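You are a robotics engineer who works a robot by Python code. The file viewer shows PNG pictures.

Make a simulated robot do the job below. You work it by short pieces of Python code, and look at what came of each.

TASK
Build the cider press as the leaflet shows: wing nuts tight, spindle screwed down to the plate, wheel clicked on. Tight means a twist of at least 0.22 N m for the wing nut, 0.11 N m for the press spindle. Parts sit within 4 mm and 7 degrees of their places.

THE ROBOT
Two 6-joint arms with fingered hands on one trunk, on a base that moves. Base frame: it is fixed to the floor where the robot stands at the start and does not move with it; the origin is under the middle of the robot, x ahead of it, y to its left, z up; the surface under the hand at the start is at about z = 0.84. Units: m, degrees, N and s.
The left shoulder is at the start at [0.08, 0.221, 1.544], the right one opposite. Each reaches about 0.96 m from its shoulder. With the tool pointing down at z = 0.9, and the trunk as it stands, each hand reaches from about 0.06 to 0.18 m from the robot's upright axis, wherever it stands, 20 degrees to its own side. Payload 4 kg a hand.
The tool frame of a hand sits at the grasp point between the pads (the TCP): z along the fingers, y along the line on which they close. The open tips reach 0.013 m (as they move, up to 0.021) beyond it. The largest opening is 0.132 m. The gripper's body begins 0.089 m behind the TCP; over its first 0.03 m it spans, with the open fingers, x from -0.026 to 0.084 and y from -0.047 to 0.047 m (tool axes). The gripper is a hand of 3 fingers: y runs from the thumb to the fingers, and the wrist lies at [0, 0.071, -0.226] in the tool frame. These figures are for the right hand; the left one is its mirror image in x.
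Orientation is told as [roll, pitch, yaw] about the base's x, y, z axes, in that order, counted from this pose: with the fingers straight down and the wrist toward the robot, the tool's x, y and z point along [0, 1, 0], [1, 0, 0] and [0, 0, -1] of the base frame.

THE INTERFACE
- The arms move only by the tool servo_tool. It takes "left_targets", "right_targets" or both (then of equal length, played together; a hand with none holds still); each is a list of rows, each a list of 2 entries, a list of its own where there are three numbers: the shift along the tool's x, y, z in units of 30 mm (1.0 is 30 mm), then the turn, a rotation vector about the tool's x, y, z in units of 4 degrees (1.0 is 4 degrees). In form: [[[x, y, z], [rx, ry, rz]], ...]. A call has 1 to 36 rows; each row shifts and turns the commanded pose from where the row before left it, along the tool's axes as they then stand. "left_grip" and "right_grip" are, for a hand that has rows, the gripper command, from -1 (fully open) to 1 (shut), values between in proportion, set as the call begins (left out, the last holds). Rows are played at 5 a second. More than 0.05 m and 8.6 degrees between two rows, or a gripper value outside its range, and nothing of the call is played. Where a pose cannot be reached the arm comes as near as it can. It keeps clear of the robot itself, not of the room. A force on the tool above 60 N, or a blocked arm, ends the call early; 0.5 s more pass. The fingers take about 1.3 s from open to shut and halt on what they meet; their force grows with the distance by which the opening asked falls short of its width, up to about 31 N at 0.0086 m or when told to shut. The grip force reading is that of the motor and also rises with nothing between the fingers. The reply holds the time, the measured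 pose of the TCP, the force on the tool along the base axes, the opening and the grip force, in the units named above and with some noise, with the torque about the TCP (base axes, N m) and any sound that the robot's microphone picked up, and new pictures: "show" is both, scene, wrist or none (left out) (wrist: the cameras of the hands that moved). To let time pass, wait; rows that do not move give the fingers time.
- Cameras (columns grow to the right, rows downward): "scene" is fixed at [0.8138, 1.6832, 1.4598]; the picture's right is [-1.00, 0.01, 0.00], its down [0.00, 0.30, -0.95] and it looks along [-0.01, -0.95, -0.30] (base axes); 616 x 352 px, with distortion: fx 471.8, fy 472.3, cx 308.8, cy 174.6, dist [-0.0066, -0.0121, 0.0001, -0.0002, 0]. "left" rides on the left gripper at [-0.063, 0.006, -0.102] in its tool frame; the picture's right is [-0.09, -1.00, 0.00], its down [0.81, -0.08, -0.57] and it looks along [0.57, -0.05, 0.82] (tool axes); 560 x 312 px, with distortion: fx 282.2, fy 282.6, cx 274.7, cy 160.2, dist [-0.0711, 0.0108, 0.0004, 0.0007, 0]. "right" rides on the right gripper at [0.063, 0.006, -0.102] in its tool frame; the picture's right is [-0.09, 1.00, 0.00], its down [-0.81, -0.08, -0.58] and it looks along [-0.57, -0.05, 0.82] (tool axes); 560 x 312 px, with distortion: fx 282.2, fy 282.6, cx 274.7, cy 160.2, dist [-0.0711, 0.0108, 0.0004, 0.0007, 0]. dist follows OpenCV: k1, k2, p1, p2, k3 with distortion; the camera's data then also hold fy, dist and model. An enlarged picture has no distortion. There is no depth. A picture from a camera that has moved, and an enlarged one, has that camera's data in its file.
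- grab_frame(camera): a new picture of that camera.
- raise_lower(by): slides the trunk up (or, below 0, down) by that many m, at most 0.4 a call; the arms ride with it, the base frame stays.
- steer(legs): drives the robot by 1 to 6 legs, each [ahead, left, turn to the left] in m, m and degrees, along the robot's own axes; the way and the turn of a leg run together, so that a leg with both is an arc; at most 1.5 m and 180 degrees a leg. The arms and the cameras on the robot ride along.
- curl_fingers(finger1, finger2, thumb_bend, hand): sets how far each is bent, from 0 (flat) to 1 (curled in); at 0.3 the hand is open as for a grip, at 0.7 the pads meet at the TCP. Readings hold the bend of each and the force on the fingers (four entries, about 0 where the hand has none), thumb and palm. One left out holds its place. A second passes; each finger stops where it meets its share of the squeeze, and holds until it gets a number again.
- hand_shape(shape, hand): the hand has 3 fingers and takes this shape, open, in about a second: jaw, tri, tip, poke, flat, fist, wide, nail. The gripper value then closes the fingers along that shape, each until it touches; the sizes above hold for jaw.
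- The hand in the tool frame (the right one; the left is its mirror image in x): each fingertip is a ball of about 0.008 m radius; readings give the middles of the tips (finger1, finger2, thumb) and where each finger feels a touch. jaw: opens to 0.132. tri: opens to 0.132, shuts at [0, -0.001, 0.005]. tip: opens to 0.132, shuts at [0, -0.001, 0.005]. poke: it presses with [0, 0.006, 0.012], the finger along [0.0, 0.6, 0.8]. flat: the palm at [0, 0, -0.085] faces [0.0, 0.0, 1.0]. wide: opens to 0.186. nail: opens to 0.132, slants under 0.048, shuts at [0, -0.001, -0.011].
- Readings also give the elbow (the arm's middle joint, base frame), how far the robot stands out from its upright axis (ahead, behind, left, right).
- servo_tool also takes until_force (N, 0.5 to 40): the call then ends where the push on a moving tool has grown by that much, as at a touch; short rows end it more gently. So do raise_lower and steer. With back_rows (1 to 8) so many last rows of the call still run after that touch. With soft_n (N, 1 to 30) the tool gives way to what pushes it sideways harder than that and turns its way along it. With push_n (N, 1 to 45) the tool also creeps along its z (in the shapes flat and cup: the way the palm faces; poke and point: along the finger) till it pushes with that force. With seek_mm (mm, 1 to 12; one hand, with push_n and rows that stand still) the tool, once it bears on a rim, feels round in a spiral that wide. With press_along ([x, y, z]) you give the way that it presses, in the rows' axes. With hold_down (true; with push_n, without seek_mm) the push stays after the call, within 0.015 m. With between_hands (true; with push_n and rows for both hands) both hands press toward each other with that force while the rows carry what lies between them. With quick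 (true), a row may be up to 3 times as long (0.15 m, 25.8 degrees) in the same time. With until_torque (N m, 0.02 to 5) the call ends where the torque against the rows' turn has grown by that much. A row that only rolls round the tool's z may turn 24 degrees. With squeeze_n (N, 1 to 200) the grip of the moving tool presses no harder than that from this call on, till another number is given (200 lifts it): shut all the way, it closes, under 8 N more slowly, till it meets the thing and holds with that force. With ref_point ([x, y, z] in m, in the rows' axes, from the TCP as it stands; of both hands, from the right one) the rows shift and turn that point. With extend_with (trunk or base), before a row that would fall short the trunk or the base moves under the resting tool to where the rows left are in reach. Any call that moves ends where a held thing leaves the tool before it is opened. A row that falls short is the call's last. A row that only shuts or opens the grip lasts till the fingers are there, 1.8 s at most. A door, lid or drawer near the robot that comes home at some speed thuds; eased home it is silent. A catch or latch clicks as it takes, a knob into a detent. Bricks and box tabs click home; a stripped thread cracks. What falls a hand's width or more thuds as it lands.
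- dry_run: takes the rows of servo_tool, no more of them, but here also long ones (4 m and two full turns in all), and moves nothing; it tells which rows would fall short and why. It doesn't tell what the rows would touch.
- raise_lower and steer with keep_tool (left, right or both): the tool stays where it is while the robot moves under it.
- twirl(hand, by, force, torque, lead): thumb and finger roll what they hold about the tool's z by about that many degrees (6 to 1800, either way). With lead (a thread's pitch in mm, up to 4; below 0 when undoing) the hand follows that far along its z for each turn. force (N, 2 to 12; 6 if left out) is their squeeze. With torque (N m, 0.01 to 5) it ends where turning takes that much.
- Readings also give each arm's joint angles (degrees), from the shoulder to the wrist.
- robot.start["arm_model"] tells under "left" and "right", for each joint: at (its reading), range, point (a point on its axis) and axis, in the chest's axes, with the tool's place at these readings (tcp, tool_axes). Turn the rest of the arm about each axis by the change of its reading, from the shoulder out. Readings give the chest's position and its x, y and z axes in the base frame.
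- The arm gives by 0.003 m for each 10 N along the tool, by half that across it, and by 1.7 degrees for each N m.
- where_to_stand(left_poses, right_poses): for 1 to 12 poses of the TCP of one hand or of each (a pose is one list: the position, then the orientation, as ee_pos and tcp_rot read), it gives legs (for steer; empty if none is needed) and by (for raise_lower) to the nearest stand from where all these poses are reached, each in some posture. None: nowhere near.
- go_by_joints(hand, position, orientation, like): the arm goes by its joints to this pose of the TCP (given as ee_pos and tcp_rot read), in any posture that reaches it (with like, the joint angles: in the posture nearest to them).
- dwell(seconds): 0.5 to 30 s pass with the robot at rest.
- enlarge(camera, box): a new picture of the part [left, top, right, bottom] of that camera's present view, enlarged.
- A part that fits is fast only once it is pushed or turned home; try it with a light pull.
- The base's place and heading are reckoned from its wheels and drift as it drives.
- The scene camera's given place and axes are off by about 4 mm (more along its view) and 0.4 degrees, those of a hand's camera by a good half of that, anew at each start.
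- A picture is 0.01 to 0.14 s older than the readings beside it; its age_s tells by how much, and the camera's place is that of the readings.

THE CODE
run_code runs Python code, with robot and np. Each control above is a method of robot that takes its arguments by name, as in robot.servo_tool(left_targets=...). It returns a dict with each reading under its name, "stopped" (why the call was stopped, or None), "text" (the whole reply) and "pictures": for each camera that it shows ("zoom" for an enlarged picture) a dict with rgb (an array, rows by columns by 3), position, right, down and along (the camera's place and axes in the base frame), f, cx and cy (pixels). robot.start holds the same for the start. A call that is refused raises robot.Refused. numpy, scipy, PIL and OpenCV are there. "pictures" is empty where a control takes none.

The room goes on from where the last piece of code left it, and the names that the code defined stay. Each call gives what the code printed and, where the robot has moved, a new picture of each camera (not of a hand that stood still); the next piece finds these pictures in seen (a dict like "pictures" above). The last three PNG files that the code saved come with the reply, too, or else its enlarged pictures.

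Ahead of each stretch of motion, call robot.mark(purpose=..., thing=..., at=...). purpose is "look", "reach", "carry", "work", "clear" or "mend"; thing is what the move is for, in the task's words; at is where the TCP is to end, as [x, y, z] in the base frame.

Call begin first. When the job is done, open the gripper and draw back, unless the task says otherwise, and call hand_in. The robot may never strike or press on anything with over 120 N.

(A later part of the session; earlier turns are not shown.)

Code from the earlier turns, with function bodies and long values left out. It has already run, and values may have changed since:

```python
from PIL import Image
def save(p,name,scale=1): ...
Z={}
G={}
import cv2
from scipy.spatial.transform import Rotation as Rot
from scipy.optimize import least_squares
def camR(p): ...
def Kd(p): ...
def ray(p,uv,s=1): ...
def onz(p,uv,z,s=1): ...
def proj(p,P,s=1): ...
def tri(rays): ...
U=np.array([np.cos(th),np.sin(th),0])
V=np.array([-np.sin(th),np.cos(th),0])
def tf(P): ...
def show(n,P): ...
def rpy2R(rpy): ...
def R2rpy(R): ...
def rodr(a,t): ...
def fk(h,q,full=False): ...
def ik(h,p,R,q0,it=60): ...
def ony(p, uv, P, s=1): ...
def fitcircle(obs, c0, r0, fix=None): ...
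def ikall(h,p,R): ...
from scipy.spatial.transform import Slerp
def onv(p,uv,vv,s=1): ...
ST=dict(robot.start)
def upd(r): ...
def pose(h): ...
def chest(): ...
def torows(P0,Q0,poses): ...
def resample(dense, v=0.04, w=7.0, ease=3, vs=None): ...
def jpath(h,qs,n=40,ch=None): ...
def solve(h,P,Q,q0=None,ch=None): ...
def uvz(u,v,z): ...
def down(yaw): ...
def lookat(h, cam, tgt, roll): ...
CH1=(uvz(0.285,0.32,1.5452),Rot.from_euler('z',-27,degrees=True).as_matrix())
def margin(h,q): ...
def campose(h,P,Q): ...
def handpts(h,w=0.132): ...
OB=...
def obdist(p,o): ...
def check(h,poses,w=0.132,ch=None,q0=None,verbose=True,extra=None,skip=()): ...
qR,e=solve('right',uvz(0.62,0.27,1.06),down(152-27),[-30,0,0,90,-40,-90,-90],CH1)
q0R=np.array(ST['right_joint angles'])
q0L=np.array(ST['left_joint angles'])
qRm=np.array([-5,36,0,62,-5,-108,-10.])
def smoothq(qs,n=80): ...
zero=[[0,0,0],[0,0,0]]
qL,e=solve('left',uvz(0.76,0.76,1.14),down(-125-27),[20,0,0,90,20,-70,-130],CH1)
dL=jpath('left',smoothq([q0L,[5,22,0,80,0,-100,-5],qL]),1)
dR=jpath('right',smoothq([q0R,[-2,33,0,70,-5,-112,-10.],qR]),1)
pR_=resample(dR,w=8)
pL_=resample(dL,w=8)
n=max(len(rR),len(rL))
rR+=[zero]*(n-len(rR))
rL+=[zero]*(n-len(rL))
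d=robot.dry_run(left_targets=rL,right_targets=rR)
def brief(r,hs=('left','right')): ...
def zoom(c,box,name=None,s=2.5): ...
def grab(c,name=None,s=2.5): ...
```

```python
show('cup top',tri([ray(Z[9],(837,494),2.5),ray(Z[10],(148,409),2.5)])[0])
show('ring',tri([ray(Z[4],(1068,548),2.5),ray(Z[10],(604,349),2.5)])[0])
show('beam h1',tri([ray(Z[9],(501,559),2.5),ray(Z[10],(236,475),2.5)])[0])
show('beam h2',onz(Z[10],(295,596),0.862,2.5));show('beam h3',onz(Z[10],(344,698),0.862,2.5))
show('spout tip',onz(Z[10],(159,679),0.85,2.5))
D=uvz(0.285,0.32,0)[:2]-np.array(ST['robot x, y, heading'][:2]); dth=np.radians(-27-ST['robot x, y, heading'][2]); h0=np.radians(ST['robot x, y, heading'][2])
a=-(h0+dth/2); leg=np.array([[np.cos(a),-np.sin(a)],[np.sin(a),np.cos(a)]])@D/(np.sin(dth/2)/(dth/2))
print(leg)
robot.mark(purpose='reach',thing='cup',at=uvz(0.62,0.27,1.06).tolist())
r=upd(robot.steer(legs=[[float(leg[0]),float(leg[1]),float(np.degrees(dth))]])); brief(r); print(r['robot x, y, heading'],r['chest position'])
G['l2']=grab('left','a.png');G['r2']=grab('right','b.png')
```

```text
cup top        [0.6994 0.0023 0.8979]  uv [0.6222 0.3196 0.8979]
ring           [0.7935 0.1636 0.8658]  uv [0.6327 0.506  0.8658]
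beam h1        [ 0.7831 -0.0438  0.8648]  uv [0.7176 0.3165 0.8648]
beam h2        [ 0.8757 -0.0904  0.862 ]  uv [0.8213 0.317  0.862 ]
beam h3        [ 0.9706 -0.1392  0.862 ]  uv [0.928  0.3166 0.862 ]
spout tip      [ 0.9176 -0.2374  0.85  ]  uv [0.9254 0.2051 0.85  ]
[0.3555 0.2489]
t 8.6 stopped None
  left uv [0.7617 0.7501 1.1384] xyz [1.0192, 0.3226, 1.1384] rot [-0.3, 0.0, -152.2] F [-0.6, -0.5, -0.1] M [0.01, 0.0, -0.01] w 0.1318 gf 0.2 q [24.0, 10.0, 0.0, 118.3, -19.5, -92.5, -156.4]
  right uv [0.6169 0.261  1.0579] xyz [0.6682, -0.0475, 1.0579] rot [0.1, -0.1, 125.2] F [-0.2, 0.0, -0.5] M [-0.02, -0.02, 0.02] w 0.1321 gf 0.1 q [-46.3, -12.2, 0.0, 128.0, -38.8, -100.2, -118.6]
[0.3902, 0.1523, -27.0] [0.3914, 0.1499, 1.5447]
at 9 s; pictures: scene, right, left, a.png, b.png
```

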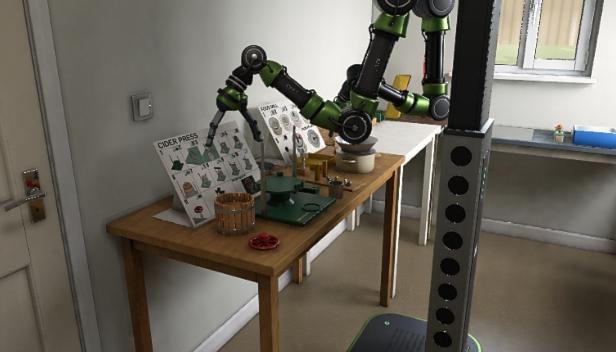

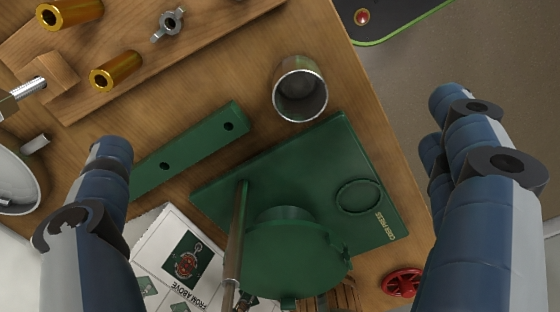

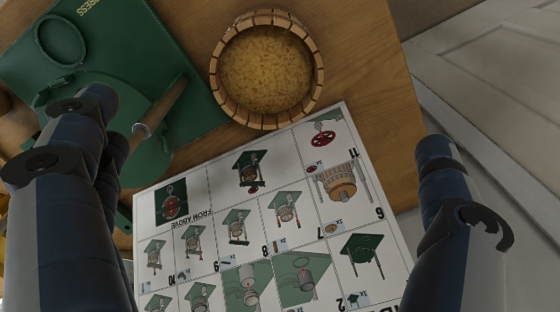

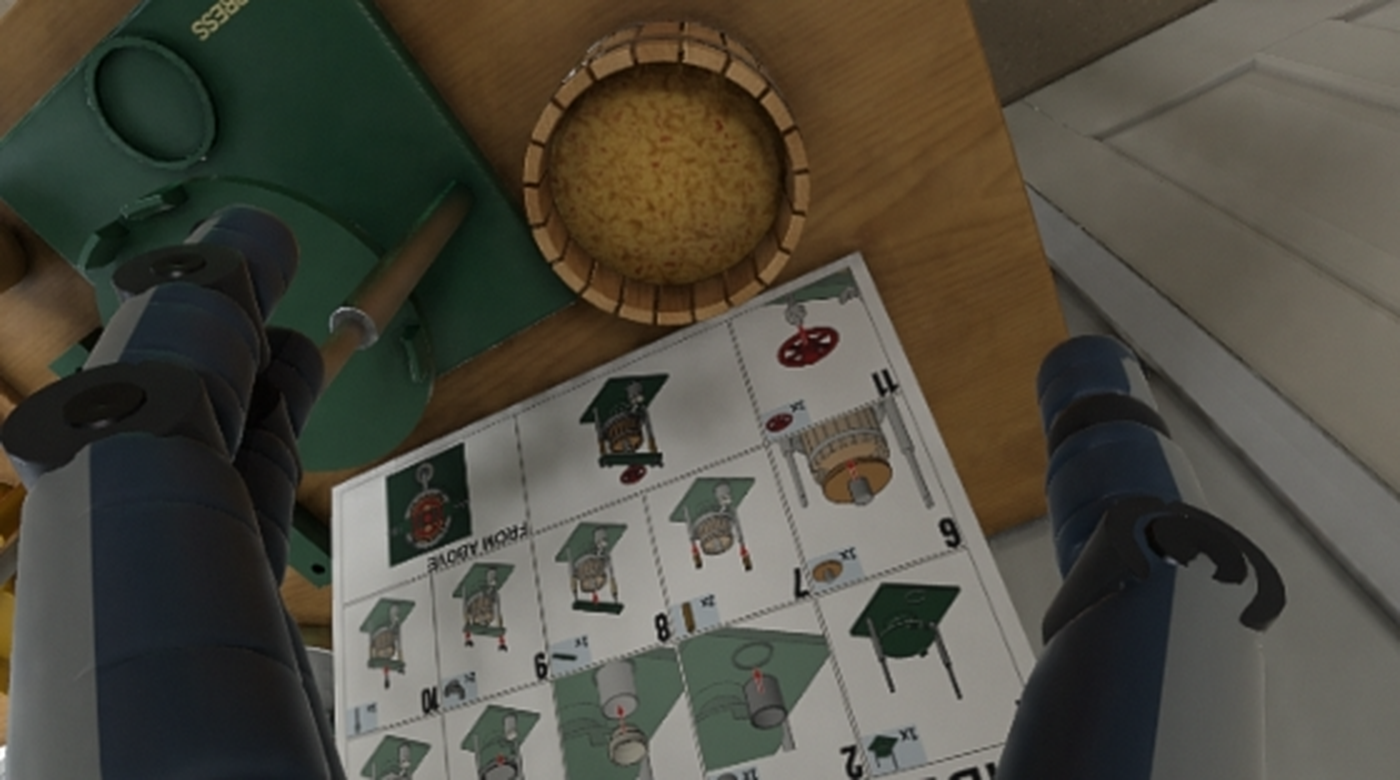

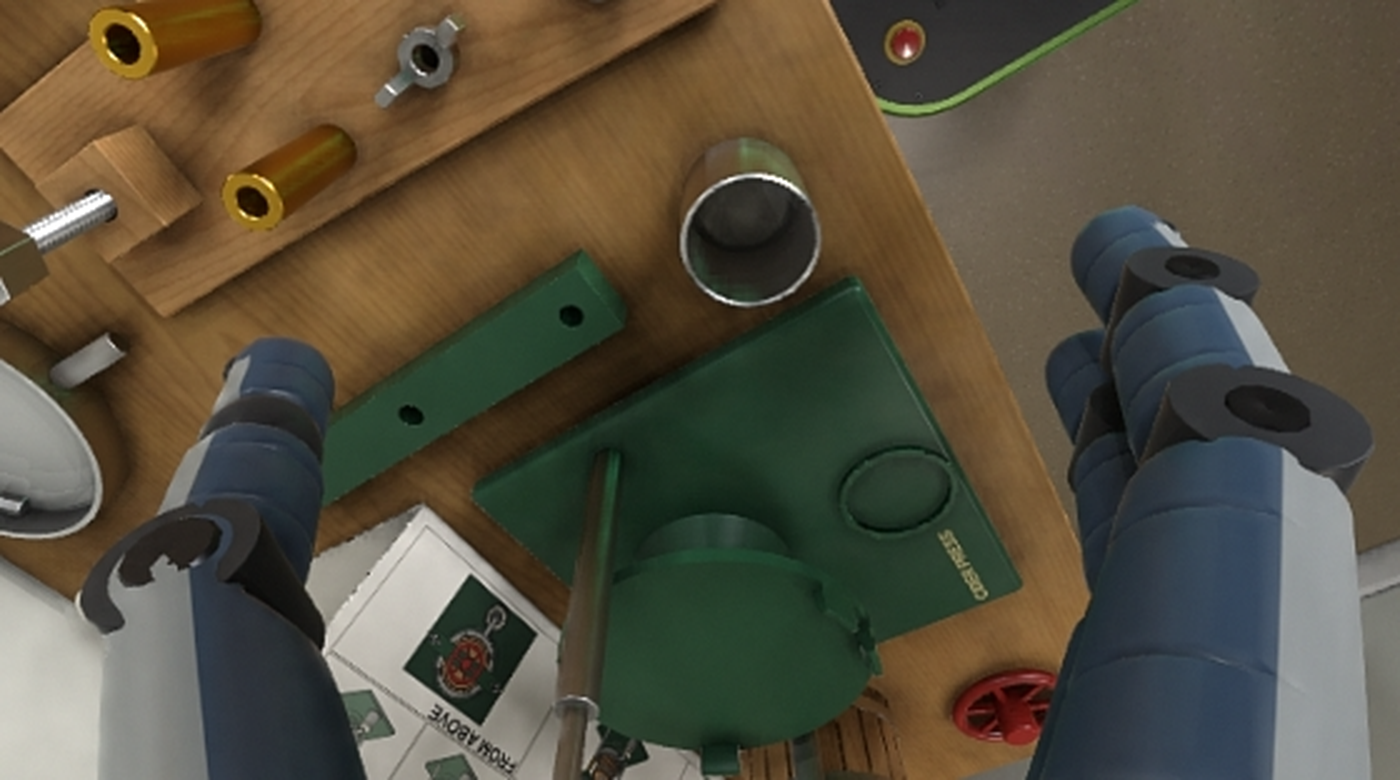

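```python
def rot180(p,name,s=2.5):
    im=Image.fromarray(p['rgb'].astype('uint8')).rotate(180); im.resize((int(im.width*s),int(im.height*s)),Image.LANCZOS).save(name)
rot180(zoom('left',[145,140,295,235]),'a.png')
rot180(zoom('left',[130,225,310,312]),'b.png')
rot180(zoom('left',[250,105,400,240]),'c.png')
```

```text
at 9 s; pictures: a.png, b.png, c.png
```

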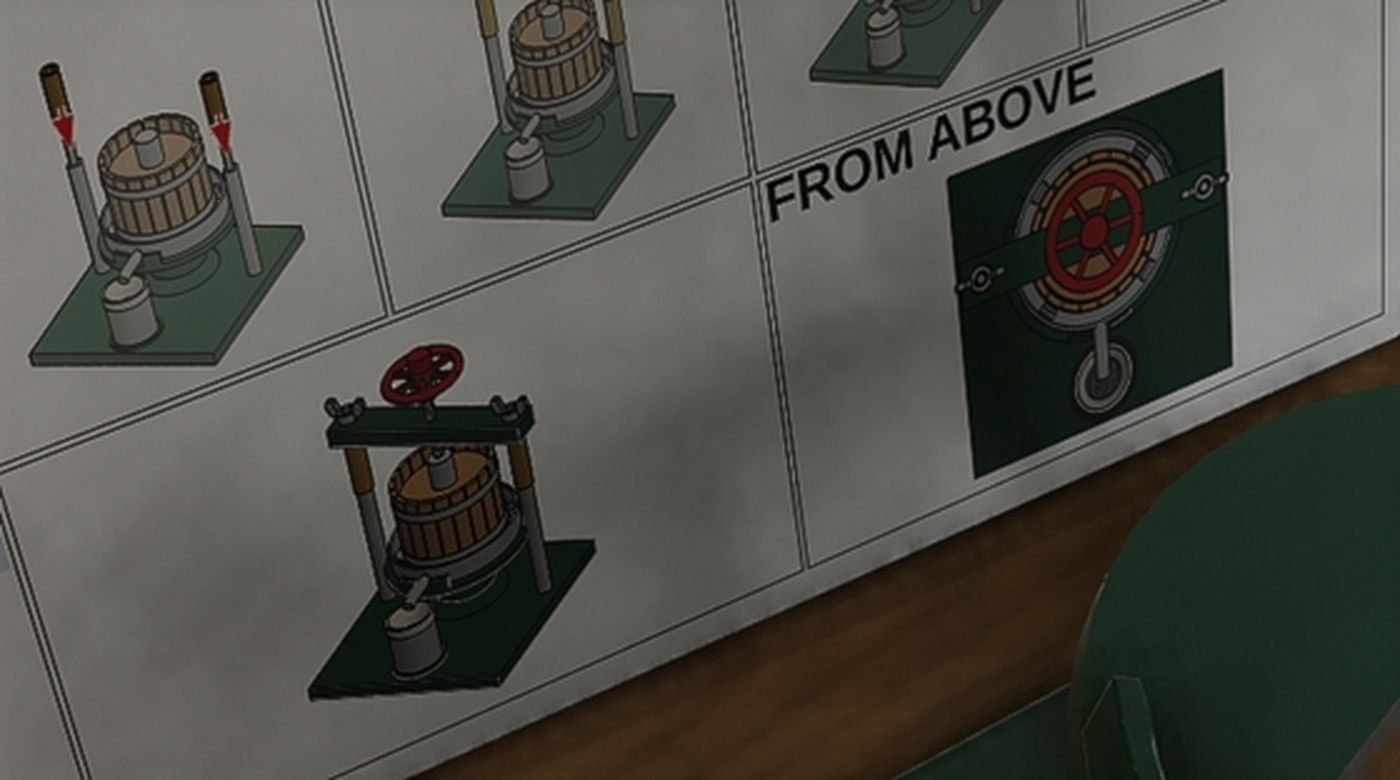

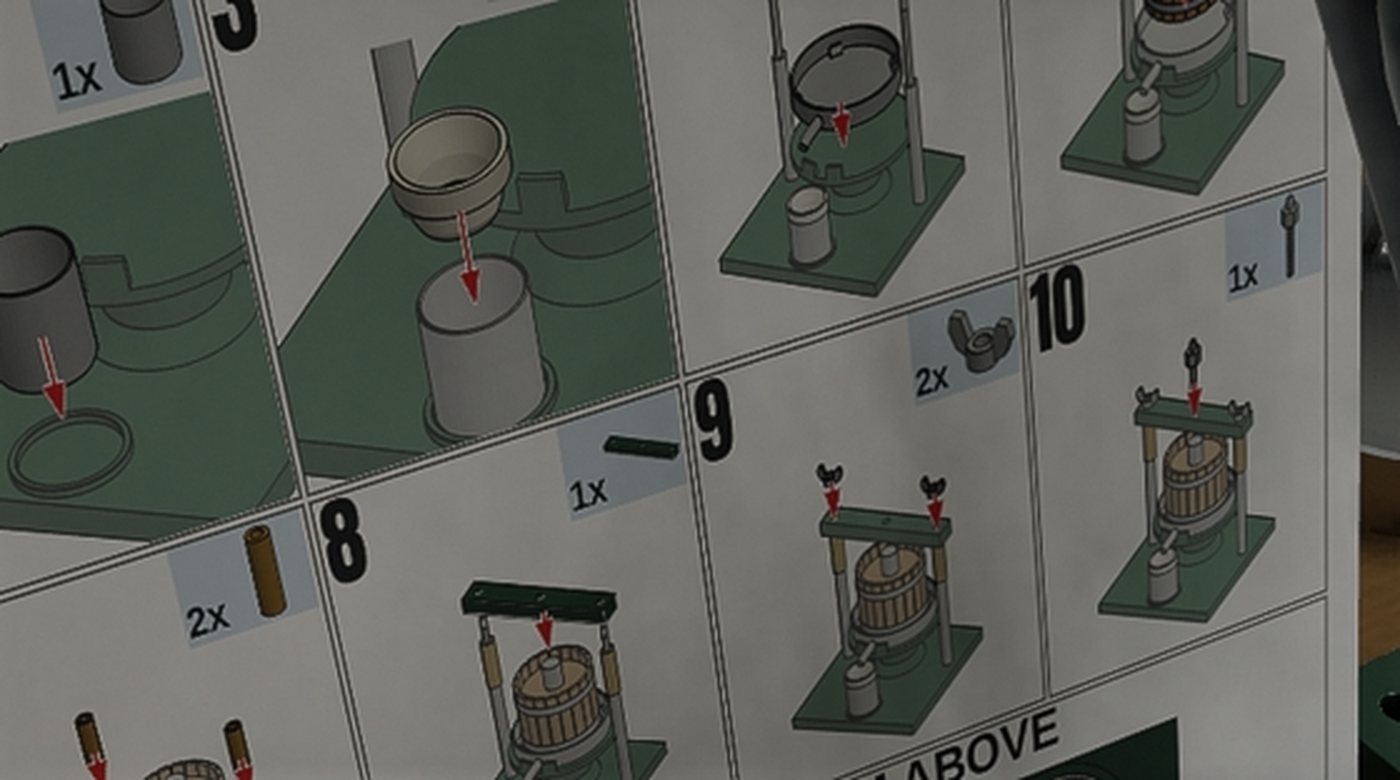

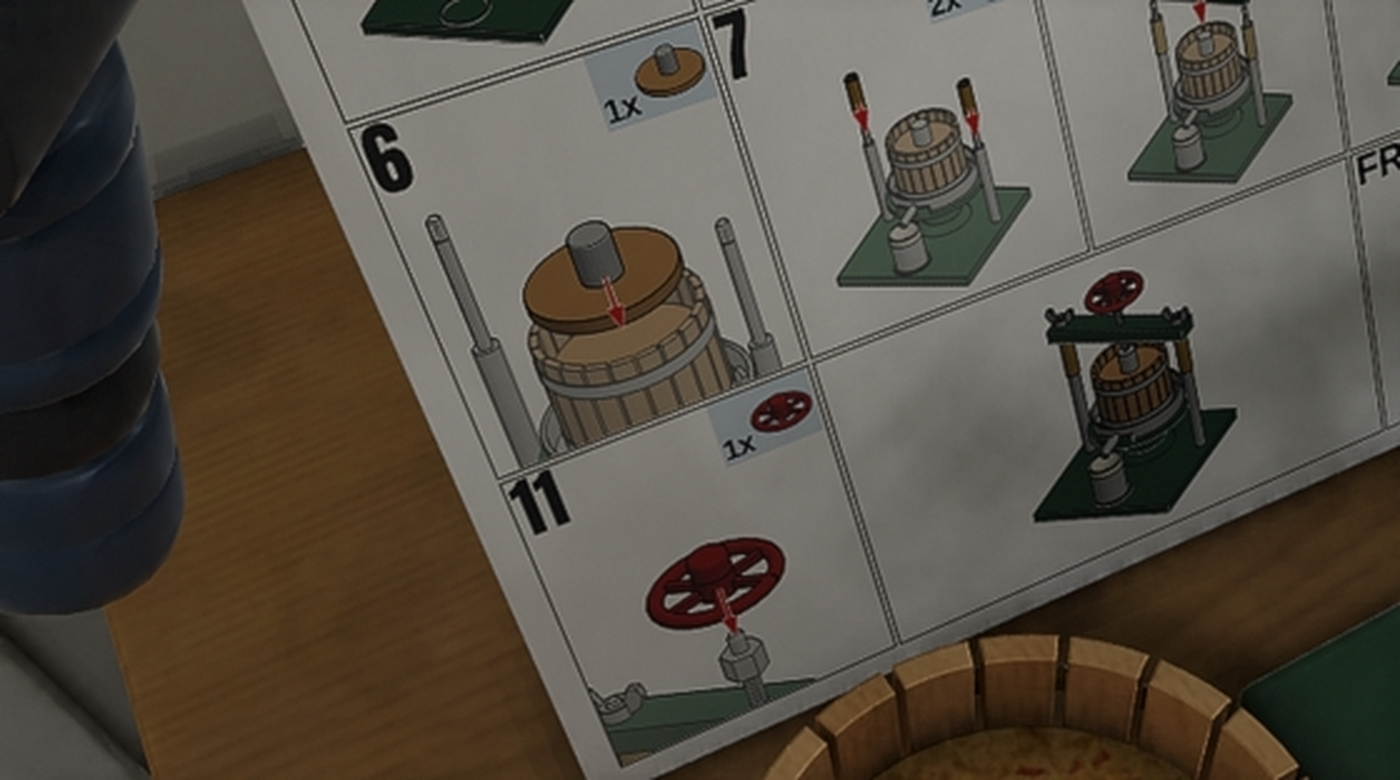

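```python
r=robot.grab_frame(camera='right'); print(r.keys(), r['text'])
ps=[grab('right') for i in range(8)]
print(np.array([p['position'] for p in ps]).std(0),np.array([p['along'] for p in ps]).std(0))
Z[11]=zoom('right',[210,45,370,140],'a.png')
Z[12]=zoom('right',[300,150,430,250],'b.png')
Z[13]=zoom('right',[20,0,200,100],'c.png')
for k in (11,12,13): print({a:b for a,b in Z[k].items() if a!='rgb'})
```

```text
dict_keys(['stopped', 'text', 'taken', 'pictures']) taken
[0. 0. 0.] [0. 0. 0.]
{'position': array([ 0.6134, -0.0783,  1.1611]), 'right': array([-0.4979,  0.8672,  0.002 ]), 'down': array([0.7105, 0.4066, 0.5743]), 'along': array([ 0.4973,  0.2873, -0.8186]), 'f': 905.8, 'cx': 229.6, 'cy': 376.5, 'age_s': 0.022}
{'position': array([ 0.6134, -0.0783,  1.1611]), 'right': array([-0.4979,  0.8672,  0.002 ]), 'down': array([0.7105, 0.4066, 0.5743]), 'along': array([ 0.4973,  0.2873, -0.8186]), 'f': 858.2, 'cx': -1.2, 'cy': 31.6, 'age_s': 0.022}
{'position': array([ 0.6134, -0.0783,  1.1611]), 'right': array([-0.4979,  0.8672,  0.002 ]), 'down': array([0.7105, 0.4066, 0.5743]), 'along': array([ 0.4973,  0.2873, -0.8186]), 'f': 779.1, 'cx': 765.6, 'cy': 479.2, 'age_s': 0.022}
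at 9 s; pictures: a.png, b.png, c.png
```

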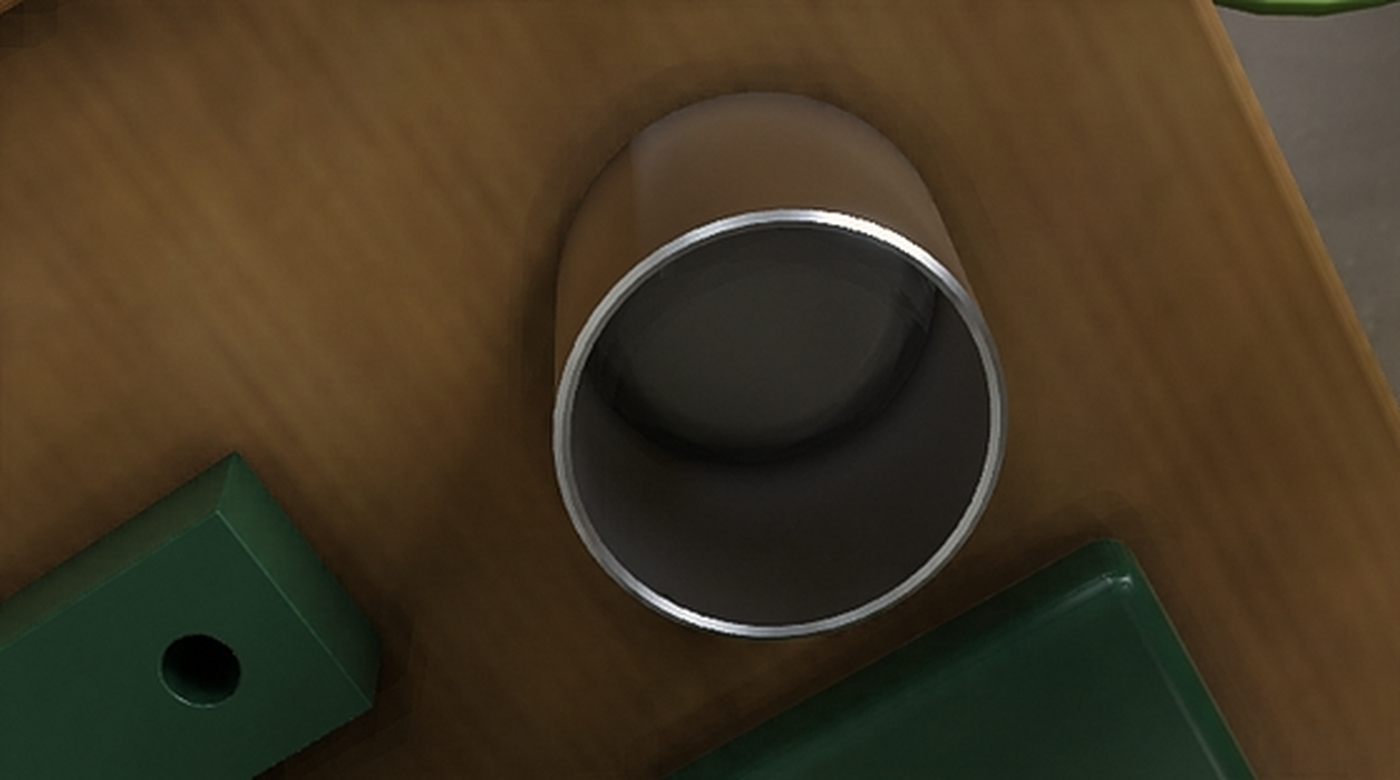

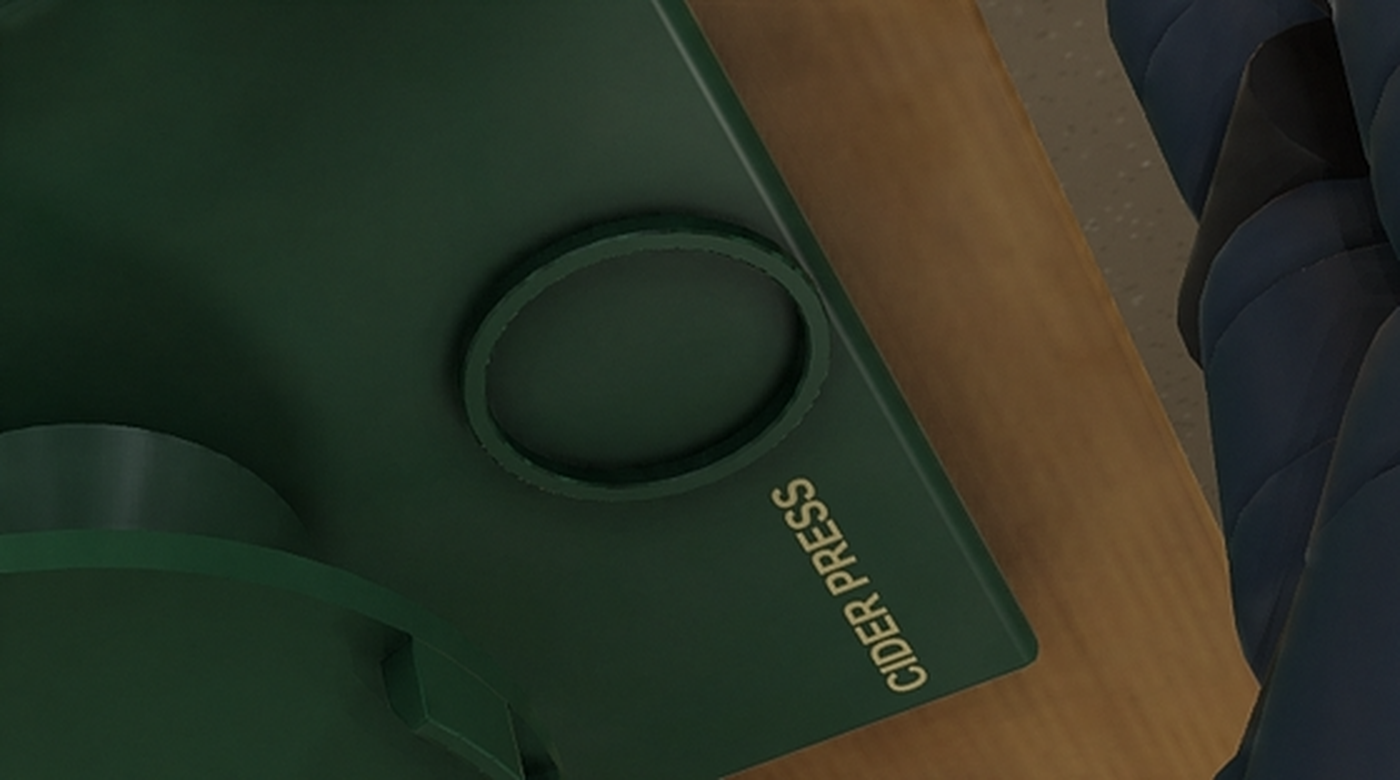

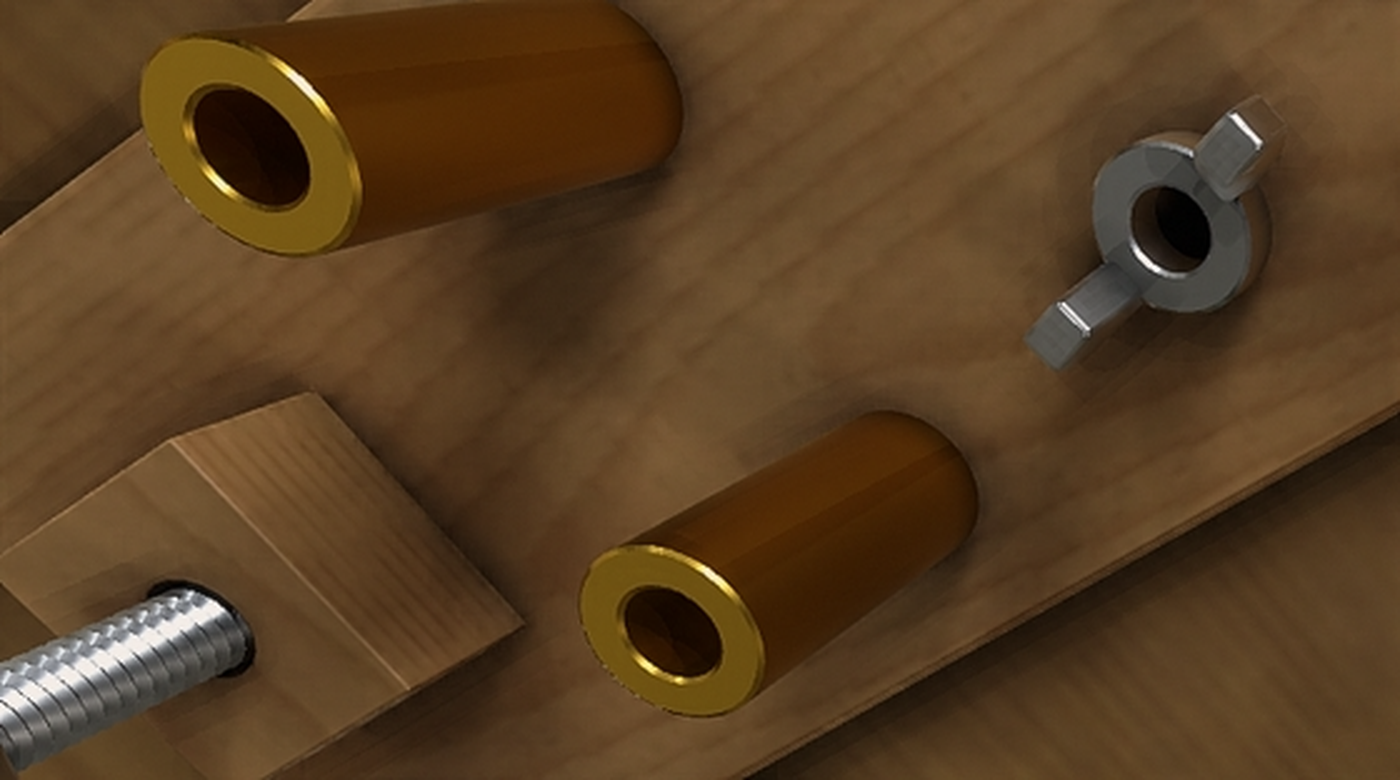

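```python
for h,k in(('left','l2'),('right','r2')):
    P,Q=pose(h); print(h,Q.T@(G[k]['position']-P),(Q.T@camR(G[k])).round(4).tolist())
OBS=[]  # (cam,epoch,pic,scale,name,kind,pts)
PT={}   # name -> [x,y,z,(r)]
def nrm(p,uv,s):
    uv=(np.atleast_2d(np.array(uv,float))+0.5)/s-0.5; K,d=Kd(p)
    return cv2.undistortPointsIter(uv.reshape(-1,1,2),K,d,None,None,(cv2.TERM_CRITERIA_COUNT,50,1e-9)).reshape(-1,2)
def addobs(cam,ep,p,s,sig=2.0,**kw):
    for n,pts in kw.items():
        pts=np.atleast_2d(np.array(pts,float))
        OBS.append(dict(cam=cam,ep=ep,pos=np.array(p['position'],float),R=camR(p),n=nrm(p,pts,s),name=n,sig=sig/s/p['f'],shot=(cam,tuple(np.round(p['position'],4)))))
CAL=dict(scene=np.zeros(6),left=np.zeros(6),right=np.zeros(6),odo=np.zeros(3))
PIV=np.array([0.39,0.15,0])
def corr(cam,ep,pos,R,cal,d=None):
    c=cal[cam] if d is None else cal[cam]+d
    pos=pos+R@c[:3]; R=R@Rot.from_rotvec(c[3:]).as_matrix()
    if ep==0:
        o=cal['odo']; Rz=Rot.from_rotvec([0,0,o[2]]).as_matrix(); pos=PIV+Rz@(pos-PIV)+np.array([o[0],o[1],0]); R=Rz@R
    return pos,R
def fix(p,cam,ep=None):
    if ep is None: ep=0 if cam=='scene' else 1
    pos,R=corr(cam,ep,np.array(p['position'],float),camR(p),CAL); q=dict(p); q.update(position=pos,right=R[:,0],down=R[:,1],along=R[:,2]); return q
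def obsres(o,X,pos,R):
    n=o['n']
    if len(n)==1:
        c=R.T@(X[:3]-pos); return (c[:2]/c[2]-n[0])/o['sig']
    def f(n):
        v=np.c_[n,np.ones(len(n))]@R.T; P=pos+v*((X[2]-pos[2])/v[:,2])[:,None]; return np.hypot(P[:,0]-X[0],P[:,1]-X[1])-X[3]
    e=1e-5; f0=f(n); g=np.hypot(f(n+[e,0])-f0,f(n+[0,e])-f0)/e
    return f0/g/o['sig']
CON=[]
def bundle(verbose=True):
    names=sorted({o['name'] for o in OBS}); shots=sorted({o['shot'] for o in OBS if o['cam']!='scene'})
    idx={};x0=list(CAL['scene'])+list(CAL['left'])+list(CAL['right'])+list(CAL['odo'])
    for n in names: idx[n]=slice(len(x0),len(x0)+len(PT[n])); x0+=list(PT[n])
    si={}
    for s in shots: si[s]=slice(len(x0),len(x0)+6); x0+=[0]*6
    x0=np.array(x0,float); pr=np.r_[[.004,.004,.006],[.007]*3,[.002]*3,[.004]*3,[.002]*3,[.004]*3,.01,.01,.02]; ps=np.r_[[.0005]*3,[.0015]*3]
    def res(x,detail=False):
        cal=dict(scene=x[:6],left=x[6:12],right=x[12:18],odo=x[18:21]); out=[x[:21]/pr]; cache={}; det=[]
        for s in shots: out.append(x[si[s]]/ps)
        for o in OBS:
            if o['shot'] not in cache: cache[o['shot']]=corr(o['cam'],o['ep'],o['pos'],o['R'],cal,x[si[o['shot']]] if o['shot'] in si else None)
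            e=obsres(o,x[idx[o['name']]],*cache[o['shot']]); out.append(e); det.append((o['name'],o['cam'],o['ep'],round(float(np.sqrt(np.mean(e**2))),1)))
        X={n:x[idx[n]] for n in names}
        for c in CON: out.append(np.atleast_1d(c(X)))
        return det if detail else np.concatenate(out)
    o=least_squares(res,x0,x_scale=1e-3,loss='soft_l1',f_scale=2.0)
    x=o.x; CAL.update(scene=x[:6],left=x[6:12],right=x[12:18],odo=x[18:21])
    sd=np.sqrt(np.diag(np.linalg.pinv(o.jac.T@o.jac)))
    for n in names: PT[n]=x[idx[n]].copy()
    if verbose:
        print('rms',np.sqrt(np.mean(o.fun**2)),'bad',[d for d in res(x,True) if d[3]>1.8])
        for k in CAL: print(k,(CAL[k]*1000).round(1))
        for n in names: print(f'{n:10s}',PT[n],'uv',tf(PT[n][:3])[:2],'sd',(sd[idx[n]]*1000).round(1))
PT.update(cup=np.r_[.7,0,.898,.028],ring=np.r_[.79,.16,.865,.03],slA=np.r_[.733,-.218,.926],slB=np.r_[.766,-.171,.926],nut1=np.r_[.71,-.15,.87],
  bh1=np.r_[.783,-.044,.865],bh2=np.r_[.875,-.09,.865],bh3=np.r_[.97,-.139,.865],bc1=np.r_[.76,-.06,.865],bc2=np.r_[.777,-.03,.865],bc3=np.r_[.76,-.06,.84],
  blk1=np.r_[.82,-.22,.885],blk2=np.r_[.8,-.25,.885],shL=np.r_[.957,.19,1.011],shR=np.r_[.857,0,1.011],bFR=np.r_[.705,.06,.86],bFL=np.r_[.82,.29,.86],wtop=np.r_[.94,.4,.876])
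addobs('right',1,Z[11],2.5,cup=[(553,430),(790,208),(1008,410),(770,640),(620,285),(945,268),(940,572),(608,577)],bh1=(201,670),bc1=(219,513),bc2=(371,705),bc3=(235,452),bFR=(1124,583))
addobs('right',1,Z[12],2.5,ring=[(486,378),(665,248),(811,335),(625,483),(545,287),(765,270),(755,432),(520,451)])
addobs('right',1,Z[13],2.5,slA=(249,147),slB=(671,633),nut1=(1171,231),blk1=(409,690),blk2=(173,441))
addobs('right',1,G['r2'],2.5,sig=2,bh2=(411,414),shR=(577,709),wtop=(1021,729))
addobs('scene',0,Z[9],2.5,cup=[(724,496),(950,496),(837,458),(837,530),(760,469),(915,469),(760,521),(915,521)],bh1=(501,559),bc1=(594,549),bc2=(528,589),bc3=(594,627),slA=(672,159),slB=(556,208),nut1=(770,440),blk1=(365,296),blk2=(442,265),shR=(214,67),bFR=(828,724))
addobs('scene',0,Z[4],2.5,ring=[(939,551),(1198,551),(1068,508),(1068,597)],bFL=(955,797))
addobs('scene',0,Z[2],2.5,shL=(192,592))
addobs('scene',0,Z[7],2.5,wtop=(966,564))
addobs('left',0,Z[10],2.5,cup=[(79,398),(218,418),(135,368),(162,450)],bh1=(236,475),bh2=(295,596),bh3=(344,698),bFR=(309,292),wtop=(1249,370))
addobs('right',0,G['right'],2.5,slA=(1027,228))
addobs('left',0,G['left'],2.5,wtop=(460,412))
addobs('left',1,G['l2'],2.5,shL=(352,329),bh3=(318,569),ring=[(150,44),(207,125),(165,160),(95,80)])
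CON[:]=[lambda X:(X['bc3'][2]-0.84)/0.003, lambda X:np.array([X[n][2]-X['bh1'][2] for n in('bh2','bh3','bc1','bc2')])/0.0003, lambda X:(X['shL'][2]-X['shR'][2])/0.0003,lambda X:(X['slA'][2]-X['slB'][2])/0.0003,lambda X:(X['bFL'][2]-X['bFR'][2])/0.0003,lambda X:(X['blk1'][2]-X['blk2'][2])/0.0003,
   lambda X:(X['bc3'][:2]-X['bc1'][:2])/0.0003, lambda X:((X['bh1']+X['bh3'])/2-X['bh2'])/0.0003]
bundle()
```

```text
left [-0.0635  0.0057 -0.1028] [[-0.0939, 0.814, 0.5732], [-0.9956, -0.0768, -0.054], [0.0001, -0.5758, 0.8176]]
right [ 0.0627  0.0066 -0.1031] [[-0.0931, -0.814, -0.5734], [0.9957, -0.0763, -0.0533], [-0.0004, -0.5759, 0.8175]]
rms 0.48553747189471613 bad [('wtop', 'right', 1, 1.9)]
scene [ 0.6  1.8  3.3 -2.   1.3  1.5]
left [ 0.1  0.  -0.  -2.5 -0.1  2.5]
right [-0.9 -1.  -0.3  0.5  0.2 -1. ]
odo [-3.6 -4.8  0.5]
bFL        [0.8151 0.2894 0.8582] uv [0.5948 0.6279] sd [1.3 2.2 1.7]
bFR        [0.7006 0.0645 0.8582] uv [0.5949 0.3755] sd [1.1 1.2 1.6]
bc1        [ 0.7544 -0.0559  0.8627] uv [0.6975 0.2926] sd [1.2 1.1 1.7]
bc2        [ 0.7715 -0.0231  0.8628] uv [0.6979 0.3297] sd [1.2 1.1 1.7]
bc3        [ 0.7544 -0.0561  0.8411] uv [0.6976 0.2925] sd [1.2 1.1 1.7]
bh1        [ 0.7785 -0.0477  0.8627] uv [0.7153 0.311 ] sd [1.2 1.2 1.7]
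bh2        [ 0.8739 -0.0974  0.8627] uv [0.8228 0.3099] sd [1.3 1.3 1.7]
bh3        [ 0.9693 -0.1471  0.8627] uv [0.9304 0.3089] sd [1.6 1.9 1.7]
blk1       [ 0.8139 -0.2207  0.881 ] uv [0.8253 0.1729] sd [1.6 1.5 1.9]
blk2       [ 0.7917 -0.2529  0.881 ] uv [0.8202 0.1341] sd [1.6 1.6 1.9]
cup        [ 0.6952 -0.0024  0.8953  0.0281] uv [0.6205 0.3135] sd [1.  1.1 1.6 0.1]
nut1       [ 0.7033 -0.1461  0.8626] uv [0.6929 0.1891] sd [1.3 1.2 1.9]
ring       [0.7895 0.162  0.8644 0.0296] uv [0.6299 0.5028] sd [1.1 1.3 1.6 0.2]
shL        [0.9488 0.1988 1.0097] uv [0.7551 0.6078] sd [1.1 1.6 1.6]
shR        [0.85   0.0084 1.0097] uv [0.7536 0.3934] sd [1.2 1.4 1.6]
slA        [ 0.7277 -0.2229  0.9205] uv [0.7496 0.1318] sd [1.4 1.5 1.8]
slB        [ 0.7613 -0.1733  0.9205] uv [0.757  0.1912] sd [1.4 1.3 1.8]
wtop       [0.9331 0.4017 0.872 ] uv [0.649  0.7816] sd [1.5 1.9 1.7]
at 9 s; pictures: none, as the robot has not moved
```

```python
CN={'right':(np.array([0.063,0.006,-0.102]),None),'left':(np.array([-0.063,0.006,-0.102]),None)}
for h,s in(('right',1),('left',-1)):
    M=np.array([[-0.0935,-0.814*s,-0.5733*s],[0.9956*s,-0.0765,-0.0536],[0,-0.5758,0.8176]]); u,_,vt=np.linalg.svd(M); CN[h]=(CN[h][0],u@vt)
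def cpose(h,p=None):
    p=p or grab(h); Q=camR(p)@CN[h][1].T; return p['position']-Q@CN[h][0],Q
def spline(wps,blend=0.04,n=30,vs=None):
    # polyline through (P,Q) waypoints with rounded corners; the turn runs along the way
    Ps=[np.array(w[0],float) for w in wps]; Rs=Rot.from_matrix(np.array([w[1] for w in wps])); k=len(Ps)
    sl=Slerp(np.arange(k),Rs); L=[max(np.linalg.norm(Ps[i+1]-Ps[i]),1e-6) for i in range(k-1)]
    bl=np.broadcast_to(blend,(max(k-2,1),))
    def at(t):
        i=min(int(t),k-2); f=t-i; return Ps[i]*(1-f)+Ps[i+1]*f,sl(t)
    out=[];sv=[];t0=0
    for i in range(1,k):
        a=min(bl[i-1]/L[i-1],0.5 if i>1 else 0.9) if i<k-1 else 0
        for t in np.linspace(t0,i-a,n,endpoint=(i==k-1)):
            P,R=at(min(t,k-1)); out.append((P,R.as_matrix())); sv.append(i-1)
        if i<k-1:
            b=min(bl[i-1]/L[i],0.5 if i<k-2 else 0.9); A,RA=at(i-a);B,RB=at(i+b); RC=Rs[i]
            ra=(RC.inv()*RA).as_rotvec(); rb=(RC.inv()*RB).as_rotvec()
            for f in np.linspace(0,1,n,endpoint=False):
                out.append(((1-f)**2*A+2*f*(1-f)*Ps[i]+f*f*B,(RC*Rot.from_rotvec((1-f)**2*ra+f*f*rb)).as_matrix())); sv.append(i-1+f)
            t0=i+b
    return out,np.array(sv)
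def plan(h,wps,v=0.04,w=8.0,blend=0.04,start=None,ease=3):
    s=start or cpose(h); dense,sv=spline([s]+list(wps),blend)
    vs=np.interp(sv,np.arange(len(wps)),np.broadcast_to(v,(len(wps),)))
    return s,resample(dense,w=w,vs=vs,ease=ease)
def gval(w): return float(np.clip(1-2*w/0.132,-1,1))
def run(h,pl,grip=None,pad=0,quiet=False,**kw):
    s,ps=pl; rows=torows(*s,ps)+[zero]*pad
    for i in range(0,len(rows),36):
        a={h+'_targets':rows[i:i+36]}; a.update(kw)
        if grip is not None and i==0: a[h+'_grip']=grip
        r=upd(robot.servo_tool(**a))
        if r['stopped']: break
    if not quiet:
        brief(r,(h,)); P,Q=cpose(h); print('   cam-pose',P,'miss mm',((P-ps[-1][0])*1000).round(1),'deg',np.degrees(Rot.from_matrix(Q@ps[-1][1].T).as_rotvec()).round(2))
    return r
def dn(yaw_robot): return down(yaw_robot-27)
cup=PT['cup'][:3].copy(); ring=PT['ring'][:3].copy()
for yaw in (100,105,110,115,120):
    for n,P in(('cup',cup+[0,0,-0.005]),('cup up',cup+[0,0,0.04]),('ring',ring+[0,0,0.045]),('ring up',ring+[0,0,0.075])):
        q,e=solve('right',P,dn(yaw)); print(yaw,n,q.round(0),round(e,4))
```

```text
100 cup [ -49.    1.    0.   86.  -32. -112.  -56.] 0.0002
100 cup up [ -49.    1.    0.   94.  -34. -115.  -61.] 0.0193
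100 ring [ -62.   30.    0.   48.  -25. -110.  -40.] 0.0
100 ring up [ -62.   28.    0.   56.  -26. -115.  -43.] 0.004
105 cup [ -50.    1.    0.   86.  -34. -109.  -60.] 0.0001
105 cup up [ -50.   -0.    0.   95.  -36. -115.  -65.] 0.0029
105 ring [ -62.   29.    0.   50.  -27. -109.  -45.] 0.0002
105 ring up [ -62.   27.    0.   58.  -28. -114.  -48.] 0.0
110 cup [ -50.   -0.    0.   87.  -35. -107.  -64.] 0.0
110 cup up [ -50.   -1.    0.   96.  -37. -113.  -69.] 0.0
110 ring [ -63.   28.    0.   52.  -30. -107.  -49.] 0.0001
110 ring up [ -63.   27.    0.   59.  -31. -112.  -53.] 0.0
115 cup [ -51.   -1.    0.   88.  -36. -104.  -68.] 0.0
115 cup up [ -51.   -2.    0.   96.  -38. -110.  -73.] 0.0
115 ring [ -63.   27.    0.   53.  -32. -105.  -54.] 0.0001
115 ring up [ -63.   26.    0.   61.  -33. -110.  -57.] 0.0
120 cup [ -51.   -2.    0.   89.  -38. -101.  -72.] 0.0
120 cup up [ -51.   -3.    0.   97.  -39. -107.  -77.] 0.0
120 ring [ -63.   26.    0.   55.  -33. -103.  -58.] 0.0
120 ring up [ -63.   25.    0.   62.  -34. -108.  -62.] 0.0
at 9 s; pictures: none, as the robot has not moved
```

```python
Qc=dn(112)
g=np.r_[cup[:2],0.889]
pl=plan('right',[(g+[0,0,0.045],Qc),(g,Qc)],v=[0.035,0.02],blend=0.025)
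check('right',pl[1],w=0.09)
robot.mark(purpose='reach',thing='cup',at=g.tolist())
r=run('right',pl,grip=gval(0.085))
print('left',cpose('left')[0],r['left_ee_pos'])
G['r3']=grab('right','a.png')
print(proj(fix(G['r3'],'right'),cup,2.5))
```

```text
right 9 rows; ik err 0.0001 margin 5 jump 10 q [ -51.   -1.    0.   87.  -36. -106.  -66.] [('cup', (-0.003, 7)), ('base', (0.009, 8)), ('table', (0.034, 8)), ('plat', (0.1, 6)), ('postR', (0.108, 8))]
t 11.0 stopped None
  right uv [0.6247 0.3132 0.8874] xyz [0.6988, -0.0045, 0.8874] rot [0.1, 0.2, 84.9] F [-0.1, 1.1, -0.2] M [-0.02, 0.02, -0.01] w 0.0861 gf 0.2 q [-50.8, -0.9, 0.0, 88.1, -35.9, -105.9, -65.5]
   ["right joints allow a turn about the tool's z of: [20.0, -100.0]"]
   cam-pose [ 0.6977 -0.0028  0.8875] miss mm [ 2.5 -0.3 -1.5] deg [-0.21  0.33 -0.02]
left [1.0227 0.3228 1.1354] [1.0217, 0.3242, 1.137]
[691.2017 378.8016]
at 11 s; pictures: scene, right, left, a.png
```

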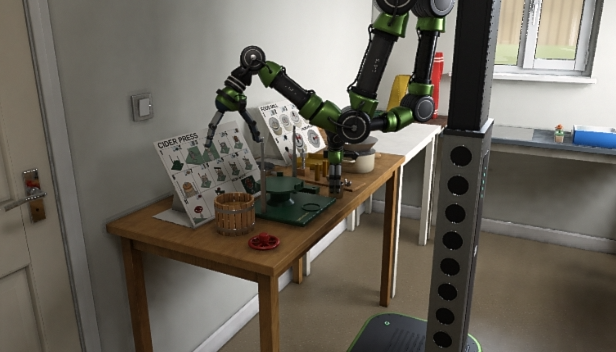

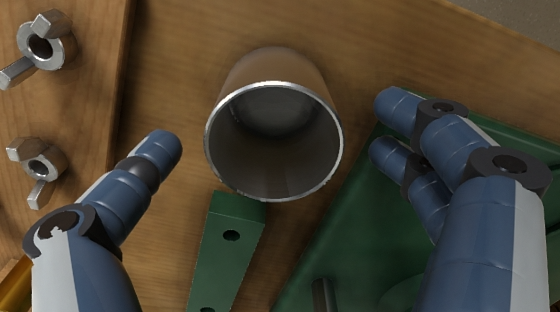

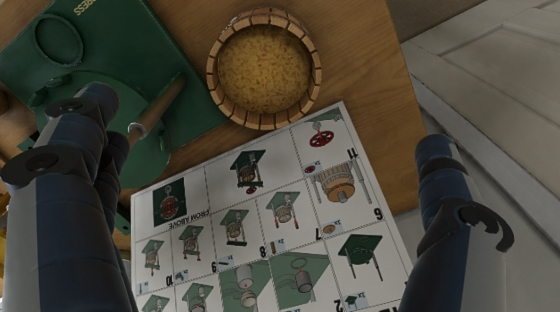

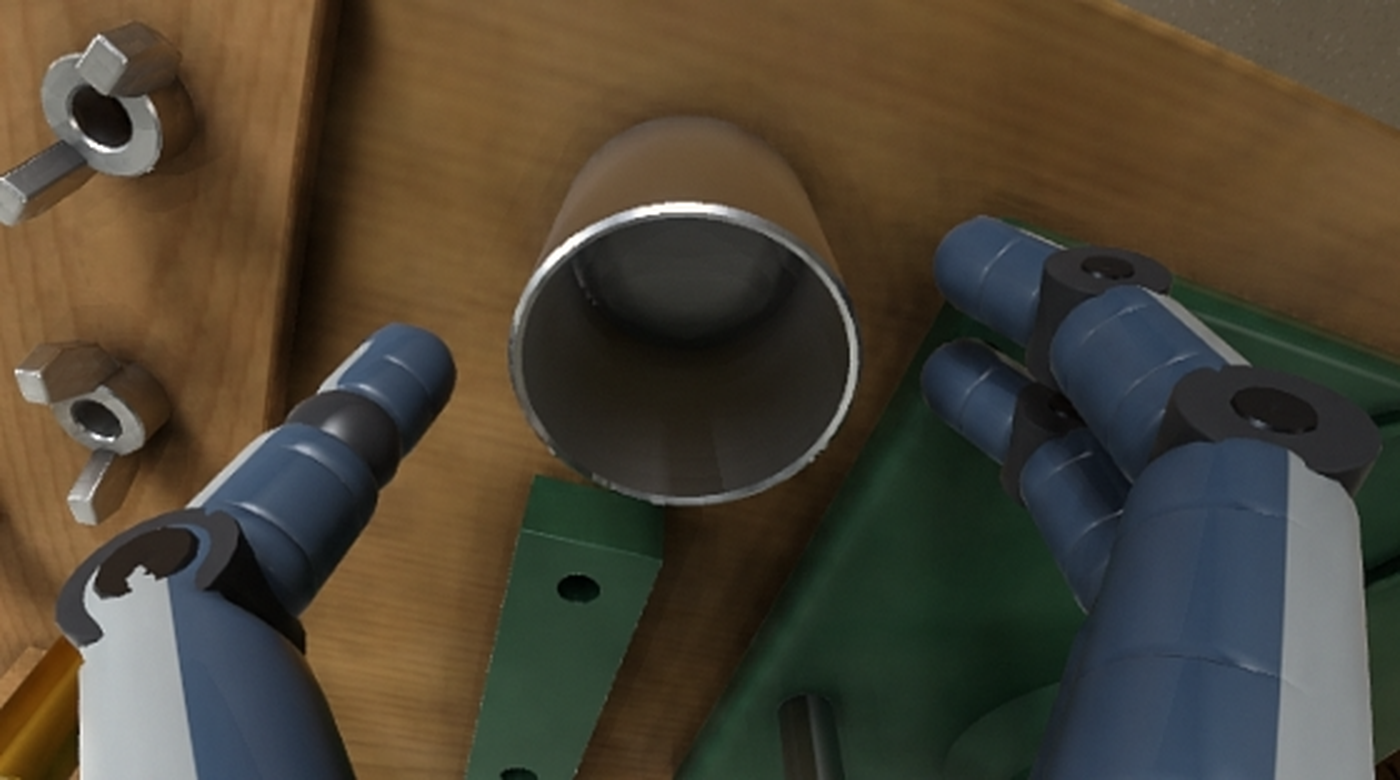

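```python
print(ST['chest position'],ST['chest axes'],ST['robot x, y, heading'],ST['right_fingertips'])
PT['nut2']=np.r_[.645,-.1,.8626]
addobs('right',1,G['r3'],2.5,cup=[(509,352),(690,201),(861,355),(690,506),(560,240),(812,243),(815,458),(562,462)],bh1=(578,588),bc1=(521,529),bc2=(661,563),bc3=(536,476),nut1=(96,419),nut2=(102,115))
addobs('scene',0,Z[9],2.5,nut2=(1005,492))
bundle()
P,Q=cpose('right'); print('cup in tool',Q.T@(PT['cup'][:3]-P))
```

```text
[0.3956, 0.1493, 1.5441] [[0.8905, -0.4551, -0.0018], [0.4551, 0.8905, -0.001], [0.0021, 0.0001, 1.0]] [0.3904, 0.1523, -27.0] [[0.0121, 0.0499, 0.0053], [-0.0124, 0.0499, 0.0049], [-0.0002, -0.0511, 0.0058]]
rms 0.5196911480129351 bad [('wtop', 'right', 1, 2.0)]
scene [ 0.6  2.2  1.8 -1.8  1.1  1. ]
left [ 0.1 -0.1 -0.3 -2.4 -0.1  2. ]
right [ 0.1 -1.  -0.2  1.3 -0.7 -1.3]
odo [-4.6 -4.1 -0.6]
bFL        [0.8145 0.29   0.8581] uv [0.5941 0.6282] sd [1.2 2.1 1.6]
bFR        [0.6998 0.0647 0.8581] uv [0.5942 0.3753] sd [0.9 1.  1.6]
bc1        [ 0.7535 -0.0557  0.8627] uv [0.6967 0.2925] sd [0.9 0.9 1.6]
bc2        [ 0.7707 -0.0229  0.8628] uv [0.6971 0.3295] sd [0.9 0.9 1.6]
bc3        [ 0.7536 -0.0558  0.8413] uv [0.6968 0.2924] sd [0.9 0.9 1.6]
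bh1        [ 0.7776 -0.0474  0.8627] uv [0.7144 0.3108] sd [0.9 0.9 1.6]
bh2        [ 0.8731 -0.0973  0.8627] uv [0.8221 0.3097] sd [1.1 1.2 1.6]
bh3        [ 0.9686 -0.1471  0.8627] uv [0.9298 0.3086] sd [1.5 1.8 1.6]
blk1       [ 0.8129 -0.2203  0.8812] uv [0.8243 0.1728] sd [1.4 1.2 1.8]
blk2       [ 0.7907 -0.2525  0.8811] uv [0.8192 0.134 ] sd [1.4 1.3 1.8]
cup        [ 0.6944 -0.0022  0.8954  0.0281] uv [0.6197 0.3133] sd [0.8 0.9 1.5 0.1]
nut1       [ 0.7025 -0.1457  0.8627] uv [0.692  0.1891] sd [1.  1.  1.7]
nut2       [ 0.642  -0.0996  0.863 ] uv [0.6172 0.2027] sd [1.  1.5 1.8]
ring       [0.7887 0.1621 0.8642 0.0296] uv [0.6292 0.5025] sd [0.9 1.  1.5 0.2]
shL        [0.9484 0.1989 1.0096] uv [0.7547 0.6078] sd [1.  1.5 1.6]
shR        [0.8493 0.0086 1.0096] uv [0.7528 0.3932] sd [1.  1.2 1.5]
slA        [ 0.7268 -0.2224  0.9207] uv [0.7486 0.1318] sd [1.2 1.2 1.7]
slB        [ 0.7603 -0.1728  0.9207] uv [0.7559 0.1912] sd [1.2 1.  1.7]
wtop       [0.9328 0.402  0.8717] uv [0.6486 0.7817] sd [1.5 1.6 1.6]
cup in tool [ 0.0034  0.0002 -0.0079]
at 11 s; pictures: none, as the robot has not moved
```

```python
cup=PT['cup'][:3].copy()
P,Q=cpose('right')
pl=((P,Q),[(np.r_[cup[:2],0.888],Qc)])
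r=run('right',pl,grip=1.0,pad=5,squeeze_n=10)
print(r['right_fingertips'],r['right_finger forces'])
G['r4']=grab('right','a.png')
```

```text
t 12.7 stopped None
  right uv [0.6211 0.3133 0.8886] xyz [0.6957, -0.0028, 0.8886] rot [-0.2, -0.4, 84.9] F [-0.4, 0.5, 0.2] M [0.0, 0.0, -0.03] w 0.0489 gf 7.1 q [-51.0, -1.6, 0.0, 89.0, -35.5, -105.7, -65.1]
   ["right joints allow a turn about the tool's z of: [20.0, -100.0]"]
   cam-pose [ 0.6949 -0.0009  0.8889] miss mm [0.5 1.3 0.9] deg [ 0.45 -0.14 -0.11]
[[0.0121, 0.0321, 0.0063], [-0.0119, 0.0335, 0.0062], [-0.0004, -0.0365, 0.005]] [1.4, 0.5, 0.0, 0.0, 1.7, 0.0]
at 13 s; pictures: scene, right, a.png
```

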